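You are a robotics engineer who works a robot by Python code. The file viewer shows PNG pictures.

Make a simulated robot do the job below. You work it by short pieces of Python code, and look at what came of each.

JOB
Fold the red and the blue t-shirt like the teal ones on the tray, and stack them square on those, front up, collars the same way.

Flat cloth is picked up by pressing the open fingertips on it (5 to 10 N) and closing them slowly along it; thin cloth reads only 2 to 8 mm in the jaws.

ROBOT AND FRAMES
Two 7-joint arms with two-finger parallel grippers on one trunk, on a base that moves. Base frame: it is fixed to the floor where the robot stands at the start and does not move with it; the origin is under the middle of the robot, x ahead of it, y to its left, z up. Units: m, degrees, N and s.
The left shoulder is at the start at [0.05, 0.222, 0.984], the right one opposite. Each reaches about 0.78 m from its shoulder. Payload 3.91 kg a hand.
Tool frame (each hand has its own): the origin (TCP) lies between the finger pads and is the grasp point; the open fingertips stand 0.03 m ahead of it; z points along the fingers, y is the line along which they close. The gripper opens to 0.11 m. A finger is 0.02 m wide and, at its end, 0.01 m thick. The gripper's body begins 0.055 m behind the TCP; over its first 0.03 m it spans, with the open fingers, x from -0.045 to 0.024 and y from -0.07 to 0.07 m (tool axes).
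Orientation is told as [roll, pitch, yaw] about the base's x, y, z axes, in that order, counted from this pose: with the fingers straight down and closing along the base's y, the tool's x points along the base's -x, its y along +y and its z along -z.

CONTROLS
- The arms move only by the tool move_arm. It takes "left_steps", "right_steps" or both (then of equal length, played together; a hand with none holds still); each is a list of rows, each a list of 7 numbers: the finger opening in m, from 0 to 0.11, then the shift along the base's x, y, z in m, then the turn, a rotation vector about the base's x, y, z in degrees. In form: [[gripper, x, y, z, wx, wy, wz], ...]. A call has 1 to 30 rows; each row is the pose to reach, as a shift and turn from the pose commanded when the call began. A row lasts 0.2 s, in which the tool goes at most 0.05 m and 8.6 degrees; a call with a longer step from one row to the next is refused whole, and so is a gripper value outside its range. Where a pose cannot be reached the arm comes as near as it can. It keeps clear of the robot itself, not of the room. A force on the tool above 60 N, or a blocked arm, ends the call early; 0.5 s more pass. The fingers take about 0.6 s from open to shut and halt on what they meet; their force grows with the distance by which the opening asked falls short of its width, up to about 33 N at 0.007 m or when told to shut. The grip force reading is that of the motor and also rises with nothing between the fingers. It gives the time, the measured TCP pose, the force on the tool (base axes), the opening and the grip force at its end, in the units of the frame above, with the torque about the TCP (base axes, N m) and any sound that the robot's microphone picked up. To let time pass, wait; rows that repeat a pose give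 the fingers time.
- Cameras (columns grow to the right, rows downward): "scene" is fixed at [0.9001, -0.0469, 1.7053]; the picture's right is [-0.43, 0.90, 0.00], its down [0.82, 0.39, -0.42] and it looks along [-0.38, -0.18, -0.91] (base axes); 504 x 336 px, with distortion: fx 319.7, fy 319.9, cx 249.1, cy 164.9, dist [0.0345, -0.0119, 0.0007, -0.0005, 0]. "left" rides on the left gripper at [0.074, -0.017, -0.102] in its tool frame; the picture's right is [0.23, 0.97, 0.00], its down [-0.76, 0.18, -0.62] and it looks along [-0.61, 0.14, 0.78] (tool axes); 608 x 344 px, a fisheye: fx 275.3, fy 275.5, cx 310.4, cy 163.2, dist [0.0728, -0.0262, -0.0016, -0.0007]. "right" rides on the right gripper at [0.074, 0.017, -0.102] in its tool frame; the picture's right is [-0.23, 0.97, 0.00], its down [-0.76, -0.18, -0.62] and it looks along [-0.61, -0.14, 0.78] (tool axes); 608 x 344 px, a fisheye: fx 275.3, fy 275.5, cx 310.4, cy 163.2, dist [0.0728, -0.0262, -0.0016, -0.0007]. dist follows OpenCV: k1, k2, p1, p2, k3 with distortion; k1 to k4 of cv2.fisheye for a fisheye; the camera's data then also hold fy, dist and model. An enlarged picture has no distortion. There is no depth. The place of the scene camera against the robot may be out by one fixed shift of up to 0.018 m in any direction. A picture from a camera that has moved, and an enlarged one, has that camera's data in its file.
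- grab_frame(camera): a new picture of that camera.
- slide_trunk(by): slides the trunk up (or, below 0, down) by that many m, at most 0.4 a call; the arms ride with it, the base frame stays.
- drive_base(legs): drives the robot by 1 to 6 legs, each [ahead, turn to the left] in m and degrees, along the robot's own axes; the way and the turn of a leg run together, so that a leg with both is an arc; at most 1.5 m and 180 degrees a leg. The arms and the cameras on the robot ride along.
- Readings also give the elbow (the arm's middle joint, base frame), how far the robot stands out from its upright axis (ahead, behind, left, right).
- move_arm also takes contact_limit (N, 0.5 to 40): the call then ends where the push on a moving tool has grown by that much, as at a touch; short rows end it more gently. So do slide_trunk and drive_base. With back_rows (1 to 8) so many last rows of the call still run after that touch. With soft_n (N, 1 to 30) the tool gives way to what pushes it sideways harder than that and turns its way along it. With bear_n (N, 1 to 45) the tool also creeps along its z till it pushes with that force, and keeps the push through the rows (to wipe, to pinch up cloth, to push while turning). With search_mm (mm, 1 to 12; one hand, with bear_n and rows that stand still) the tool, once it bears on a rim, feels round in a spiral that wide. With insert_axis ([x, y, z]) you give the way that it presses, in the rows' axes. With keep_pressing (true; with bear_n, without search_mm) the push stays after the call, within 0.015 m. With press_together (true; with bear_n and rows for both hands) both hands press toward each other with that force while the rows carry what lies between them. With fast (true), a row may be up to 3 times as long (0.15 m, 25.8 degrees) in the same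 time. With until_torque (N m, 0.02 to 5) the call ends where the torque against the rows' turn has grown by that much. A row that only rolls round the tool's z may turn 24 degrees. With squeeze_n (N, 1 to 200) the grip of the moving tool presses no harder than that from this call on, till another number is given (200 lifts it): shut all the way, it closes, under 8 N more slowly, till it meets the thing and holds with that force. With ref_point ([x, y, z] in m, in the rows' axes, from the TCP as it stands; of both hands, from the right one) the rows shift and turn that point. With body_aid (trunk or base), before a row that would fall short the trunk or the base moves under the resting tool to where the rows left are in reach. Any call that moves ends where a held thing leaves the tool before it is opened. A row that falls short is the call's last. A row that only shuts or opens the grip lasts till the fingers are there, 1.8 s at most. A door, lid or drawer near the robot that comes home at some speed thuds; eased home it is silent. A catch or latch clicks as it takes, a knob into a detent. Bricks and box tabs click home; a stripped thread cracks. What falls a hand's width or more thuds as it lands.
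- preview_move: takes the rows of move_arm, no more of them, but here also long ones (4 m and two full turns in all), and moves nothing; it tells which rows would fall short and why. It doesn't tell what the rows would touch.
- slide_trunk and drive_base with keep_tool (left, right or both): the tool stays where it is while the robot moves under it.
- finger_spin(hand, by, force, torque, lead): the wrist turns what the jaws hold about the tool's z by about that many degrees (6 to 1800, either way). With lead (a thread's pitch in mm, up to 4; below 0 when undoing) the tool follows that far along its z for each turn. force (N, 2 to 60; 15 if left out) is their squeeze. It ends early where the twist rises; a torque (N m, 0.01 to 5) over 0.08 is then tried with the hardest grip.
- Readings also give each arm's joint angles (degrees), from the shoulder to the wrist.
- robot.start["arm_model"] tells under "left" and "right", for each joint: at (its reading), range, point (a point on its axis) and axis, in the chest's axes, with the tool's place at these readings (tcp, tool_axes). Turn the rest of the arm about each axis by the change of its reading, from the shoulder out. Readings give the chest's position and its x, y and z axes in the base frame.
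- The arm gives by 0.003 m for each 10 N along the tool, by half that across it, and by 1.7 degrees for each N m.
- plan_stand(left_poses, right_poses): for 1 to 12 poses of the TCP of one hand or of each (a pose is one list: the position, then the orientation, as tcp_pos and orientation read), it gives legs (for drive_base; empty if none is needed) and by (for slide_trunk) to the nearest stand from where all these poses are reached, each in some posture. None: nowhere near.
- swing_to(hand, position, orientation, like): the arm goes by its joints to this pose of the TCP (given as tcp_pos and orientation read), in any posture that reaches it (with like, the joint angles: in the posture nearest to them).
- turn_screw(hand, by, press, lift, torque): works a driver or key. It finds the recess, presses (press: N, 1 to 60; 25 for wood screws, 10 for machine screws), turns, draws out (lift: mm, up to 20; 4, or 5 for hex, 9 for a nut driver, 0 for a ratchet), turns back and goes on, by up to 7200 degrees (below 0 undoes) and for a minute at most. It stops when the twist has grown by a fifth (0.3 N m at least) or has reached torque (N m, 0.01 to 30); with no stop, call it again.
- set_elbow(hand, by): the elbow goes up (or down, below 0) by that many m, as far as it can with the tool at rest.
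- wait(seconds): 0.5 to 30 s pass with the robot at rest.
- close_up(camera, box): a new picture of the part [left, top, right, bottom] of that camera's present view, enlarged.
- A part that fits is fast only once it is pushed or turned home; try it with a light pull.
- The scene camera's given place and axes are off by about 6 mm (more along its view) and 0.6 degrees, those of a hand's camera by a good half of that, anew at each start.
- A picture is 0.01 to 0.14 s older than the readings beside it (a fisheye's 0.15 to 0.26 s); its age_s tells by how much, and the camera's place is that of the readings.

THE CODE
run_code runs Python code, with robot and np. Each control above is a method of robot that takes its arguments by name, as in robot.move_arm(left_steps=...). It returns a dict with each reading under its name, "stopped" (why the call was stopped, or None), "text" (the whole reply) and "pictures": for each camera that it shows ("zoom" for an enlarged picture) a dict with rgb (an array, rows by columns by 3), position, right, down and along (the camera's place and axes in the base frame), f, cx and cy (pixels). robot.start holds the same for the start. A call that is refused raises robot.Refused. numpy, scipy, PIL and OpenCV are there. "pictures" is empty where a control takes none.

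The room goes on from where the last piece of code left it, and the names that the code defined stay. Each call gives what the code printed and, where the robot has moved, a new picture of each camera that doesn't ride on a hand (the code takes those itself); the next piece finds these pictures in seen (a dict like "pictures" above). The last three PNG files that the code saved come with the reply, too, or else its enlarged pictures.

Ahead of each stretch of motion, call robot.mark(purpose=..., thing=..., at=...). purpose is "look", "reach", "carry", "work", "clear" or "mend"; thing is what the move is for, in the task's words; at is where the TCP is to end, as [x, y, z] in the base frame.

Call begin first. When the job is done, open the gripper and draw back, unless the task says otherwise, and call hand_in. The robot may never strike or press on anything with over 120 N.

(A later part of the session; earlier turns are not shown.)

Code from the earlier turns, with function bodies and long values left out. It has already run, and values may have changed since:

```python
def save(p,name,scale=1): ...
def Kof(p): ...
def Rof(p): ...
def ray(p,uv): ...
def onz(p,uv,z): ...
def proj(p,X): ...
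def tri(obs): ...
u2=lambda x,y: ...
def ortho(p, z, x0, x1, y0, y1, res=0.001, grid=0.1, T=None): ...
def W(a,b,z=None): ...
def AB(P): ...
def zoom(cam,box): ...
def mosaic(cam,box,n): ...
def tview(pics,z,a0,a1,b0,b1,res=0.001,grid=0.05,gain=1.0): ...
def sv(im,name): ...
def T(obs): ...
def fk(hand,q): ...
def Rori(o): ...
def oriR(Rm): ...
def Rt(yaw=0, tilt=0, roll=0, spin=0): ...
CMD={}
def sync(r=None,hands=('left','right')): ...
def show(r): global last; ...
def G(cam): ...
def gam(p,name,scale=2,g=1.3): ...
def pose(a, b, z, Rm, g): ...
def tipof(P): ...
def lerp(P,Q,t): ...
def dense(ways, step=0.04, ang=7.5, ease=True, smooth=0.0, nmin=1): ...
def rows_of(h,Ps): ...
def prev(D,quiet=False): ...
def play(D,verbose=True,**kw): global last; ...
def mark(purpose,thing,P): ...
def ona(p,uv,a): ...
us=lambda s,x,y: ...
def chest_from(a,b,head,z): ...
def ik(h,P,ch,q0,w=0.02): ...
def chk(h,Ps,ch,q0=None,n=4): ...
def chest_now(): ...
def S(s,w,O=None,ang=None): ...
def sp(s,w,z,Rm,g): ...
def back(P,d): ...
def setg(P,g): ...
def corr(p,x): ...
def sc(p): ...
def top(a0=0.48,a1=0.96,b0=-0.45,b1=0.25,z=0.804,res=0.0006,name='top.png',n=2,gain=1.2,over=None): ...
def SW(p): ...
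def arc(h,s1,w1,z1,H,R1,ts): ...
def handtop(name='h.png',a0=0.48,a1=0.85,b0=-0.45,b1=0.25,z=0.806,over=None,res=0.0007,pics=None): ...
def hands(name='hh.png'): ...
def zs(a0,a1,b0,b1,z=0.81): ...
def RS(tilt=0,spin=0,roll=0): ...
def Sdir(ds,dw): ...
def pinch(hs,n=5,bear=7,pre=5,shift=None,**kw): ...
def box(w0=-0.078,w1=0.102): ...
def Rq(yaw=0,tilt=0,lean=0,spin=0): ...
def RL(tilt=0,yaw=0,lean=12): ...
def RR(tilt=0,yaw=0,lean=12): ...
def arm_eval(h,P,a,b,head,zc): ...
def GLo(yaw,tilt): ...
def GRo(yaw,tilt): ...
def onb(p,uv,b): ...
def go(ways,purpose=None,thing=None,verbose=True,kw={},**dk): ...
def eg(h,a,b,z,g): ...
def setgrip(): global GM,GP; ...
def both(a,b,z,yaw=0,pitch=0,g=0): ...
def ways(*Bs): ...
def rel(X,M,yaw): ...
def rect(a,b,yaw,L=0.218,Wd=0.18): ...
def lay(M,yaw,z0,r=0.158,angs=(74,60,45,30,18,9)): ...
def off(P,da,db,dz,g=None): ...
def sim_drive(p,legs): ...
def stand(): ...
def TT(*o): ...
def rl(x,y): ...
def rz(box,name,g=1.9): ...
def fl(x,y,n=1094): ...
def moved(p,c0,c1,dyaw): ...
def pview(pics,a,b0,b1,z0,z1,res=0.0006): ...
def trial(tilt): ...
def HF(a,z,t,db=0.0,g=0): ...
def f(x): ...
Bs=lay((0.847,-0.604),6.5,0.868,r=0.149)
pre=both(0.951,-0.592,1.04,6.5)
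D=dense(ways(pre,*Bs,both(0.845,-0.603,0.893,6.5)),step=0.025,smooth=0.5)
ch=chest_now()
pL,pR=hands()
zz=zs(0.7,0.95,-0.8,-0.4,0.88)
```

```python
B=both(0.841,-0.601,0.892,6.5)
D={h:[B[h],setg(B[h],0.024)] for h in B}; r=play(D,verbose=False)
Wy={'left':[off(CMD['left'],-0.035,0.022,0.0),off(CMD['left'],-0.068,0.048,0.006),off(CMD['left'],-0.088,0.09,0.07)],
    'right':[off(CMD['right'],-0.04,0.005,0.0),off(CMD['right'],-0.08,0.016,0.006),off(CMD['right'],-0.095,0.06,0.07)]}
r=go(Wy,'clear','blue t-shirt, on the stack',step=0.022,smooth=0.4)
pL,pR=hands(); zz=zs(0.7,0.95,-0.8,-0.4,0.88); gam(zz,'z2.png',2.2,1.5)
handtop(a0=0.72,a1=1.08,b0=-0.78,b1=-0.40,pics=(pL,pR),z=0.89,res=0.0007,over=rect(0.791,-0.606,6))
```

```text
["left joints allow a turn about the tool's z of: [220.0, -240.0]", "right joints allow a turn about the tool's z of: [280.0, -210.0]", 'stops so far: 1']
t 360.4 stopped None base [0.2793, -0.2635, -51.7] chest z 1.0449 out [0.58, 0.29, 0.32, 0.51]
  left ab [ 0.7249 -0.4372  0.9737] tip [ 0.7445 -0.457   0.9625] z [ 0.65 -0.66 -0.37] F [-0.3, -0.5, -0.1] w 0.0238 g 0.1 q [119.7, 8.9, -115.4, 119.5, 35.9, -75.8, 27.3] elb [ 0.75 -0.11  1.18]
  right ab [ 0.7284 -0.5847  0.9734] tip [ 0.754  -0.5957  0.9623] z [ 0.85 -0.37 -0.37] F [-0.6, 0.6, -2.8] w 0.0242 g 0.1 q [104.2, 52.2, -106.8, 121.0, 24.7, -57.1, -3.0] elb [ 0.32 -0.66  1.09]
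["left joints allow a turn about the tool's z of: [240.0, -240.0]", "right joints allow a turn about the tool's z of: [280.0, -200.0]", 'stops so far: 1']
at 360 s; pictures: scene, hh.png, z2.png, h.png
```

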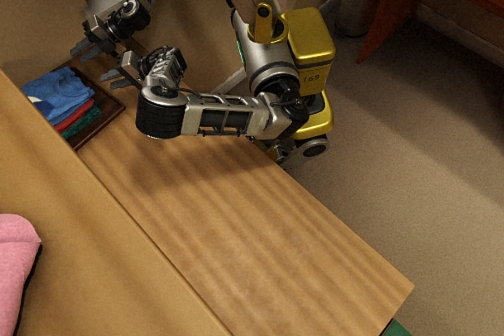

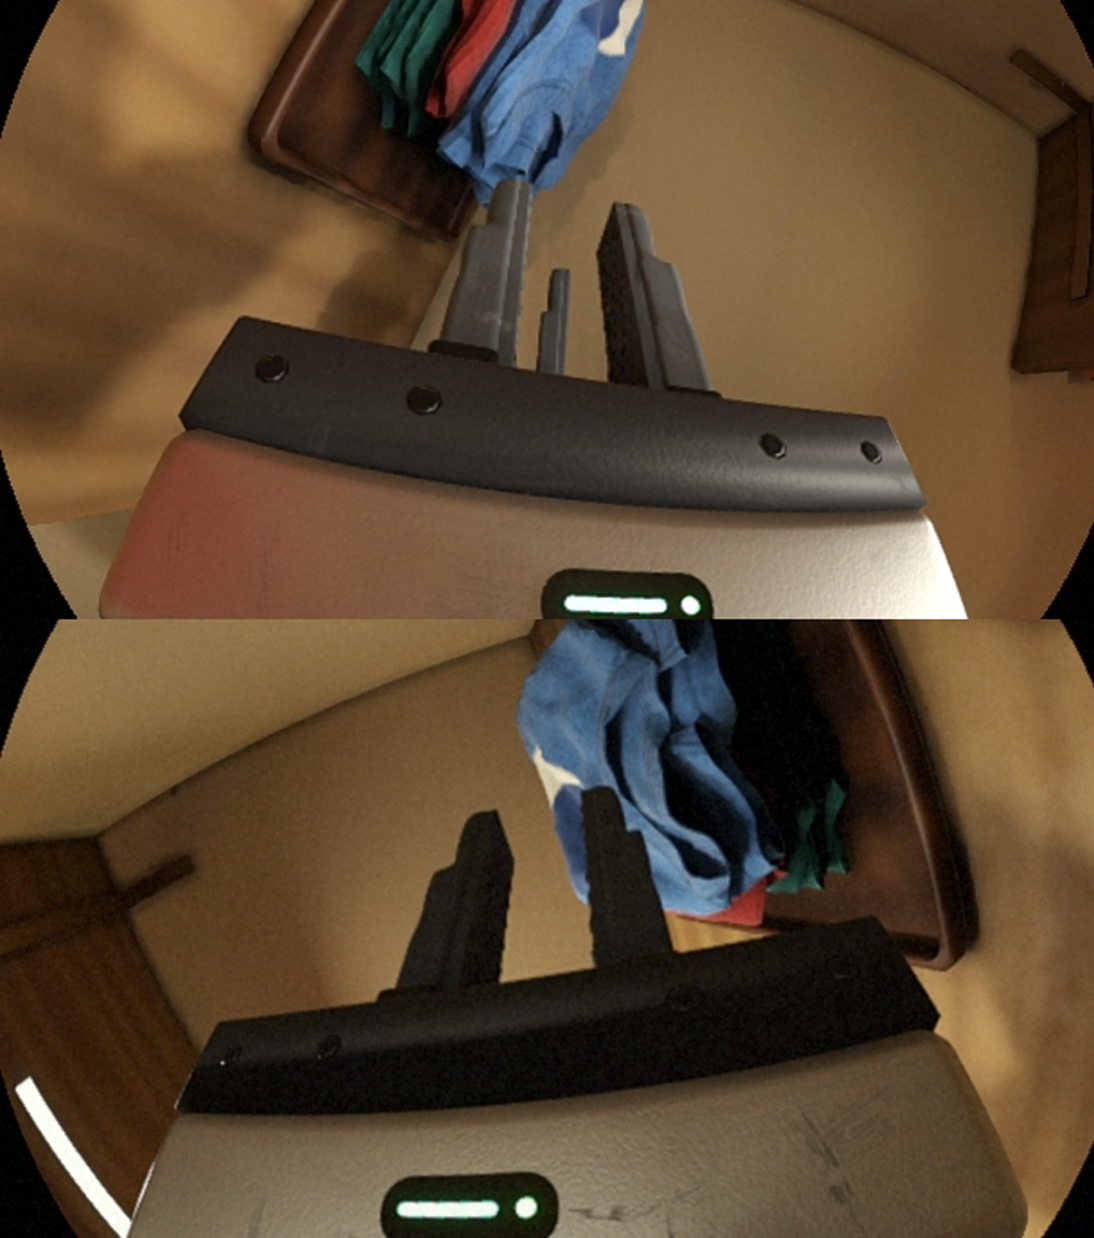

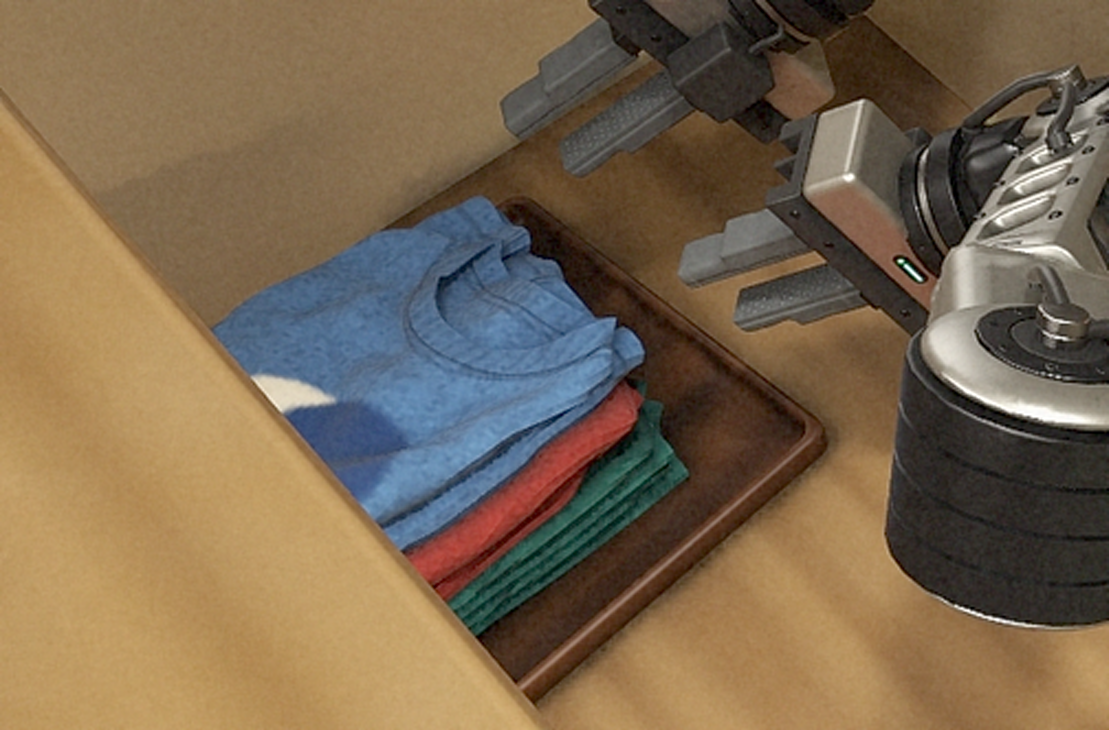

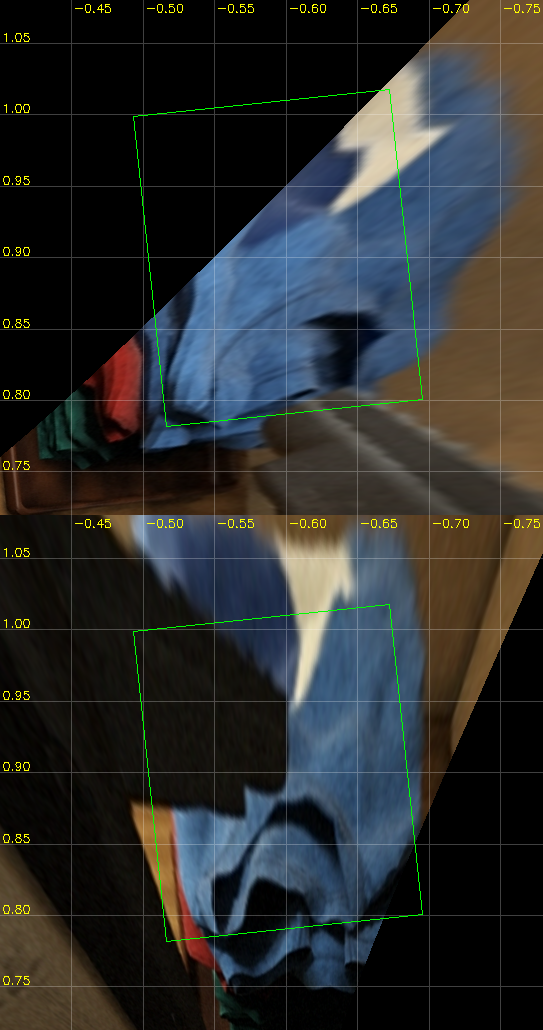

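```python
zA=zoom('left',[180,0,370,140]); gam(zA,'z1.png',1.8,1.6)
zB=zoom('right',[270,0,490,190]); gam(zB,'z3.png',1.8,2.0)
zC=sc(zoom('scene',[15,55,115,150])); gam(zC,'z2.png',2.2,1.5)
```

```text
at 360 s; pictures: z1.png, z3.png, z2.png
```

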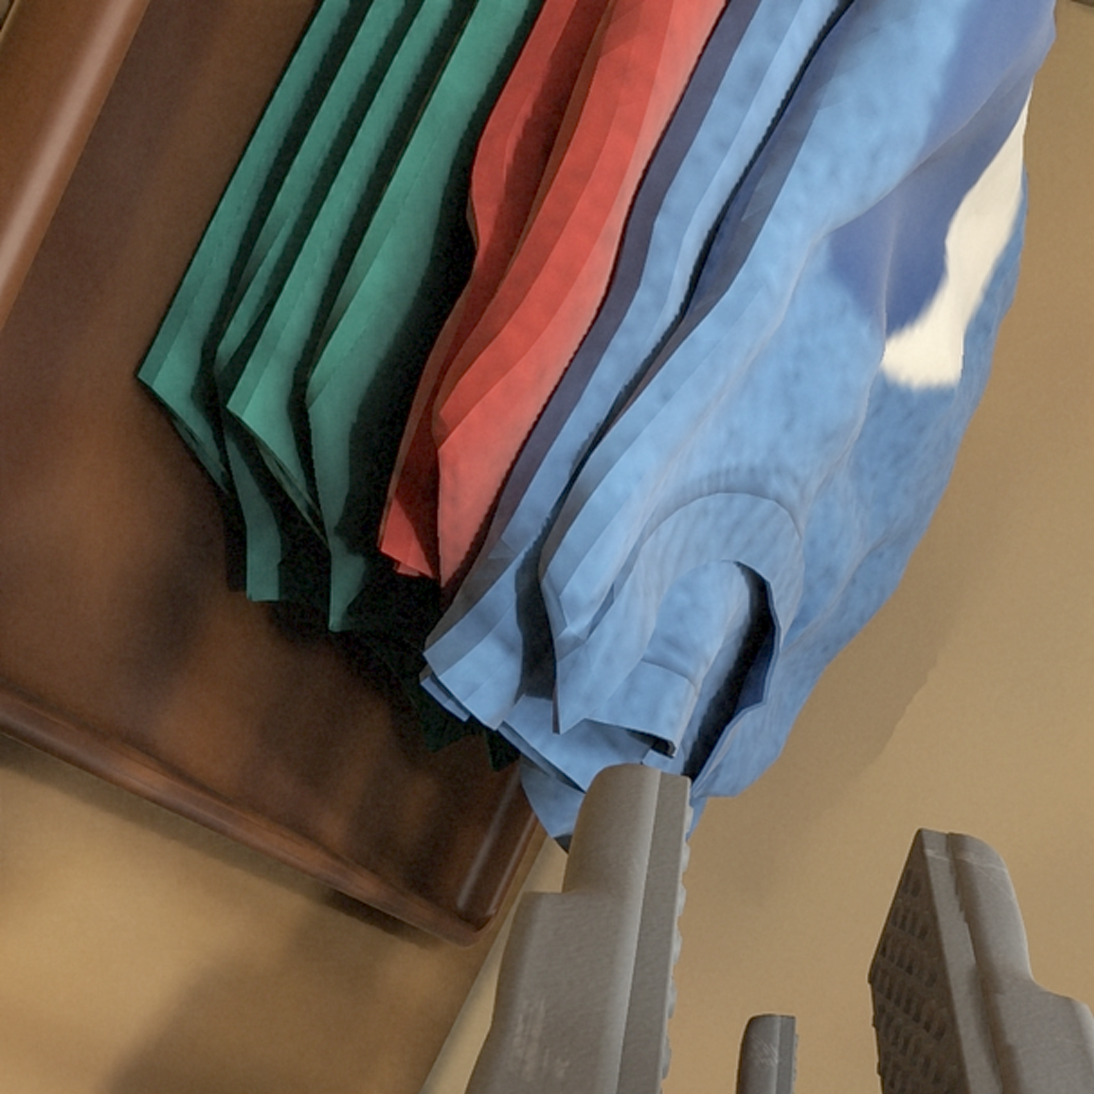

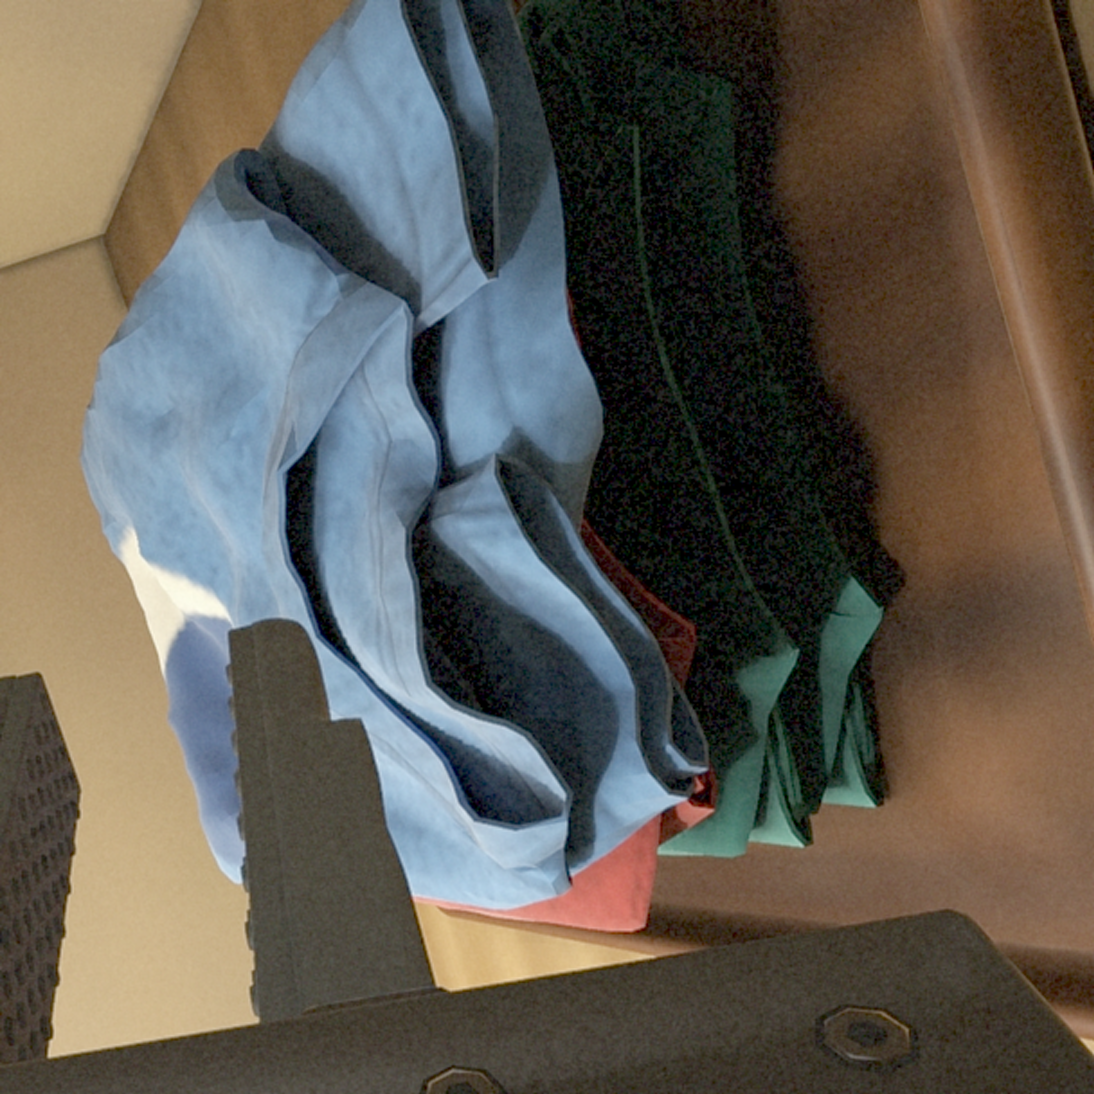

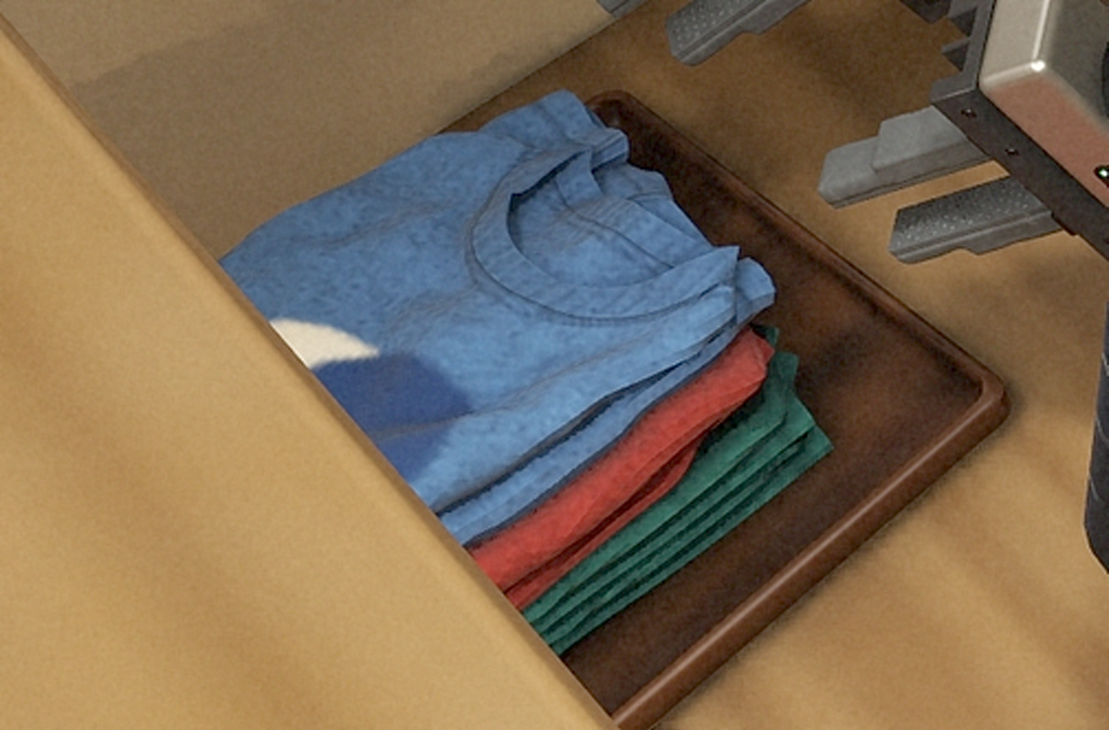

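```python
print('blue collar L',TT((zC,2.2,(738,246)),(zA,1.8,(558,732)),(zB,1.8,(567,818))))
print('blue collar R',TT((zC,2.2,(592,146)),(zB,1.8,(405,303))))
print('blue hem L',TT((zC,2.2,(773,297)),(zA,1.8,(425,655)),(zB,1.8,(690,797))))
print('blue hem flap R',TT((zC,2.2,(628,142)),(zB,1.8,(492,278))))
print('teal collar L top',TT((zC,2.2,(779,328)),(zA,1.8,(333,630)),(zB,1.8,(797,650))))
print('teal collar L low',TT((zC,2.2,(797,354)),(zA,1.8,(248,600)),(zB,1.8,(883,607))))
print('teal corner L',TT((zC,2.2,(832,448)),(zA,1.8,(138,377)),(zB,1.8,(878,805))))
print('teal collar R top',TT((zA,1.8,(497,768)),(zB,1.8,(636,128))))
print('print near',TT((zC,2.2,(380,355)),(zA,1.8,(886,340)),(zB,1.8,(187,618))))
print('white tip',TT((zC,2.2,(272,322)),(zB,1.8,(128,528))))
```

```text
blue collar L (array([ 0.778, -0.553,  0.893]), [0.0029, 0.0016, 0.0023])
blue collar R (array([ 0.79 , -0.645,  0.888]), [0.0024, 0.0024])
blue hem L (array([ 0.78 , -0.546,  0.866]), [0.003, 0.0022, 0.0026])
blue hem flap R (array([ 0.777, -0.642,  0.881]), [0.0013, 0.0013])
teal collar L top (array([ 0.784, -0.562,  0.834]), [0.0033, 0.0013, 0.0025])
teal collar L low (array([ 0.784, -0.563,  0.814]), [0.0027, 0.0011, 0.0024])
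teal corner L (array([ 0.8  , -0.518,  0.807]), [0.0027, 0.0008, 0.0029])
teal collar R top (array([ 0.798, -0.662,  0.833]), [0.0001, 0.0001])
print near (array([ 0.91 , -0.603,  0.904]), [0.0074, 0.0053, 0.0103])
white tip (array([ 0.926, -0.636,  0.912]), [0.004, 0.004])
at 360 s; pictures: none, as the robot has not moved
```

```python
go({h:[off(CMD[h],0,0.01,0.045,0.11)] for h in ('left','right')},'clear','the stack of t-shirts',step=0.015,verbose=False)
robot.mark(purpose='clear',thing='the stack of t-shirts',at=[float(v) for v in CMD['right'][0]+W(-0.186,0.117,0)])
r=robot.drive_base(legs=[[-0.22,0]]); show(r); sync(r); print(stand())
pL,pR=G('left'),G('right')
def zbox(cam,p):
    P=np.array([W(a,b,z) for a in (0.76,1.04) for b in (-0.72,-0.47) for z in (0.8,0.92)]); uv=proj(p,P)
    return zoom(cam,[max(0,uv[:,0].min()),max(0,uv[:,1].min()),min(607,uv[:,0].max()),min(343,uv[:,1].max())])
zA=zbox('left',pL); zB=zbox('right',pR)
gam({'rgb':np.hstack([np.ascontiguousarray(np.rot90(zA['rgb'],1)),np.ascontiguousarray(np.rot90(zB['rgb'],-1))])},'z1.png',1.3,1.7)
zC=sc(zoom('scene',[10,50,135,160])); gam(zC,'z2.png',2.2,1.5)
```

```text
["left joints allow a turn about the tool's z of: [180.0, -240.0]", "right joints allow a turn about the tool's z of: [270.0, -200.0]", 'stops so far: 1']
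t 363.7 stopped None base [0.1449, -0.0881, -52.3] chest z 1.0461 out [0.59, 0.29, 0.34, 0.5]
  left ab [ 0.5359 -0.3087  1.0186] tip [ 0.5554 -0.3286  1.0075] z [ 0.65 -0.66 -0.37] F [-2.3, 0.2, -1.0] w 0.11 g 0.0 q [124.8, 12.9, -111.1, 121.0, 42.4, -74.5, 22.2] elb [0.56 0.03 1.21]
  right ab [ 0.5391 -0.456   1.0187] tip [ 0.5646 -0.4671  1.0074] z [ 0.85 -0.37 -0.38] F [-0.9, 1.0, -0.5] w 0.11 g 0.1 q [111.1, 50.9, -105.3, 121.1, 34.5, -59.0, -6.7] elb [ 0.13 -0.54  1.11]
(np.float64(0.16603336015593945), np.float64(-0.034504250684924256), np.float64(-32.739999999999995))
at 364 s; pictures: scene, z1.png, z2.png
```

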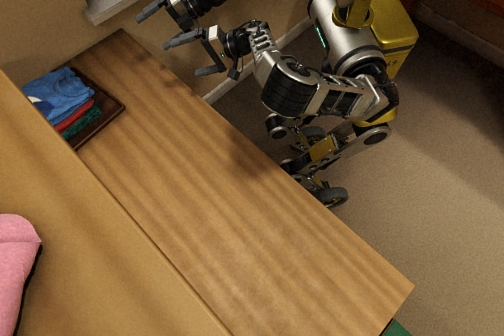

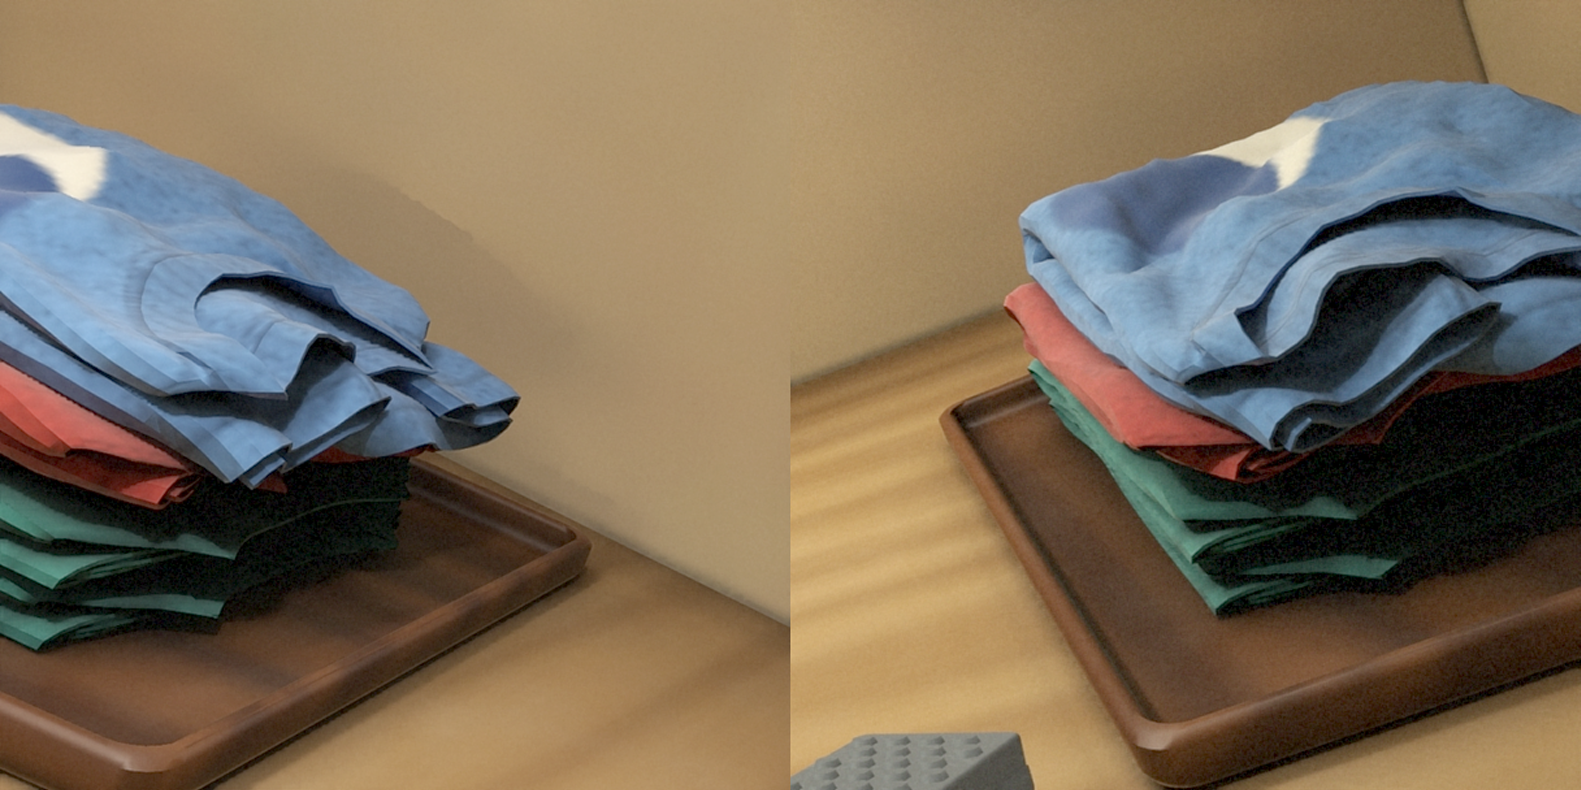

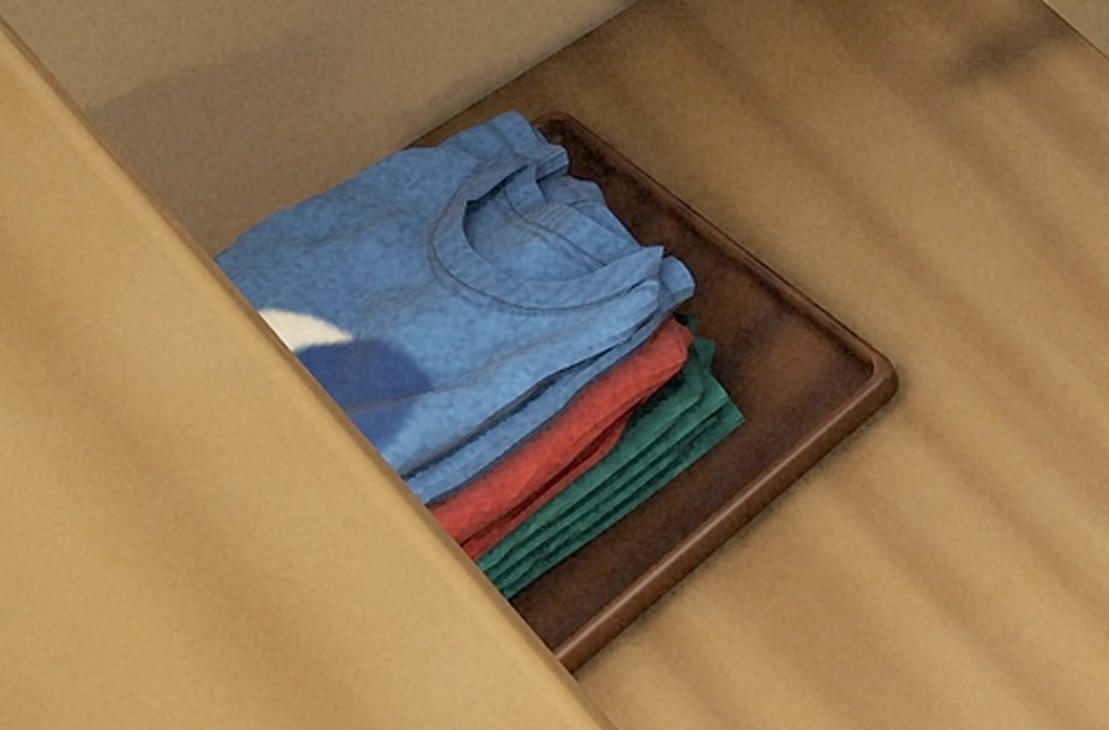

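Request:
hand_in()

```text
Handed in.
```

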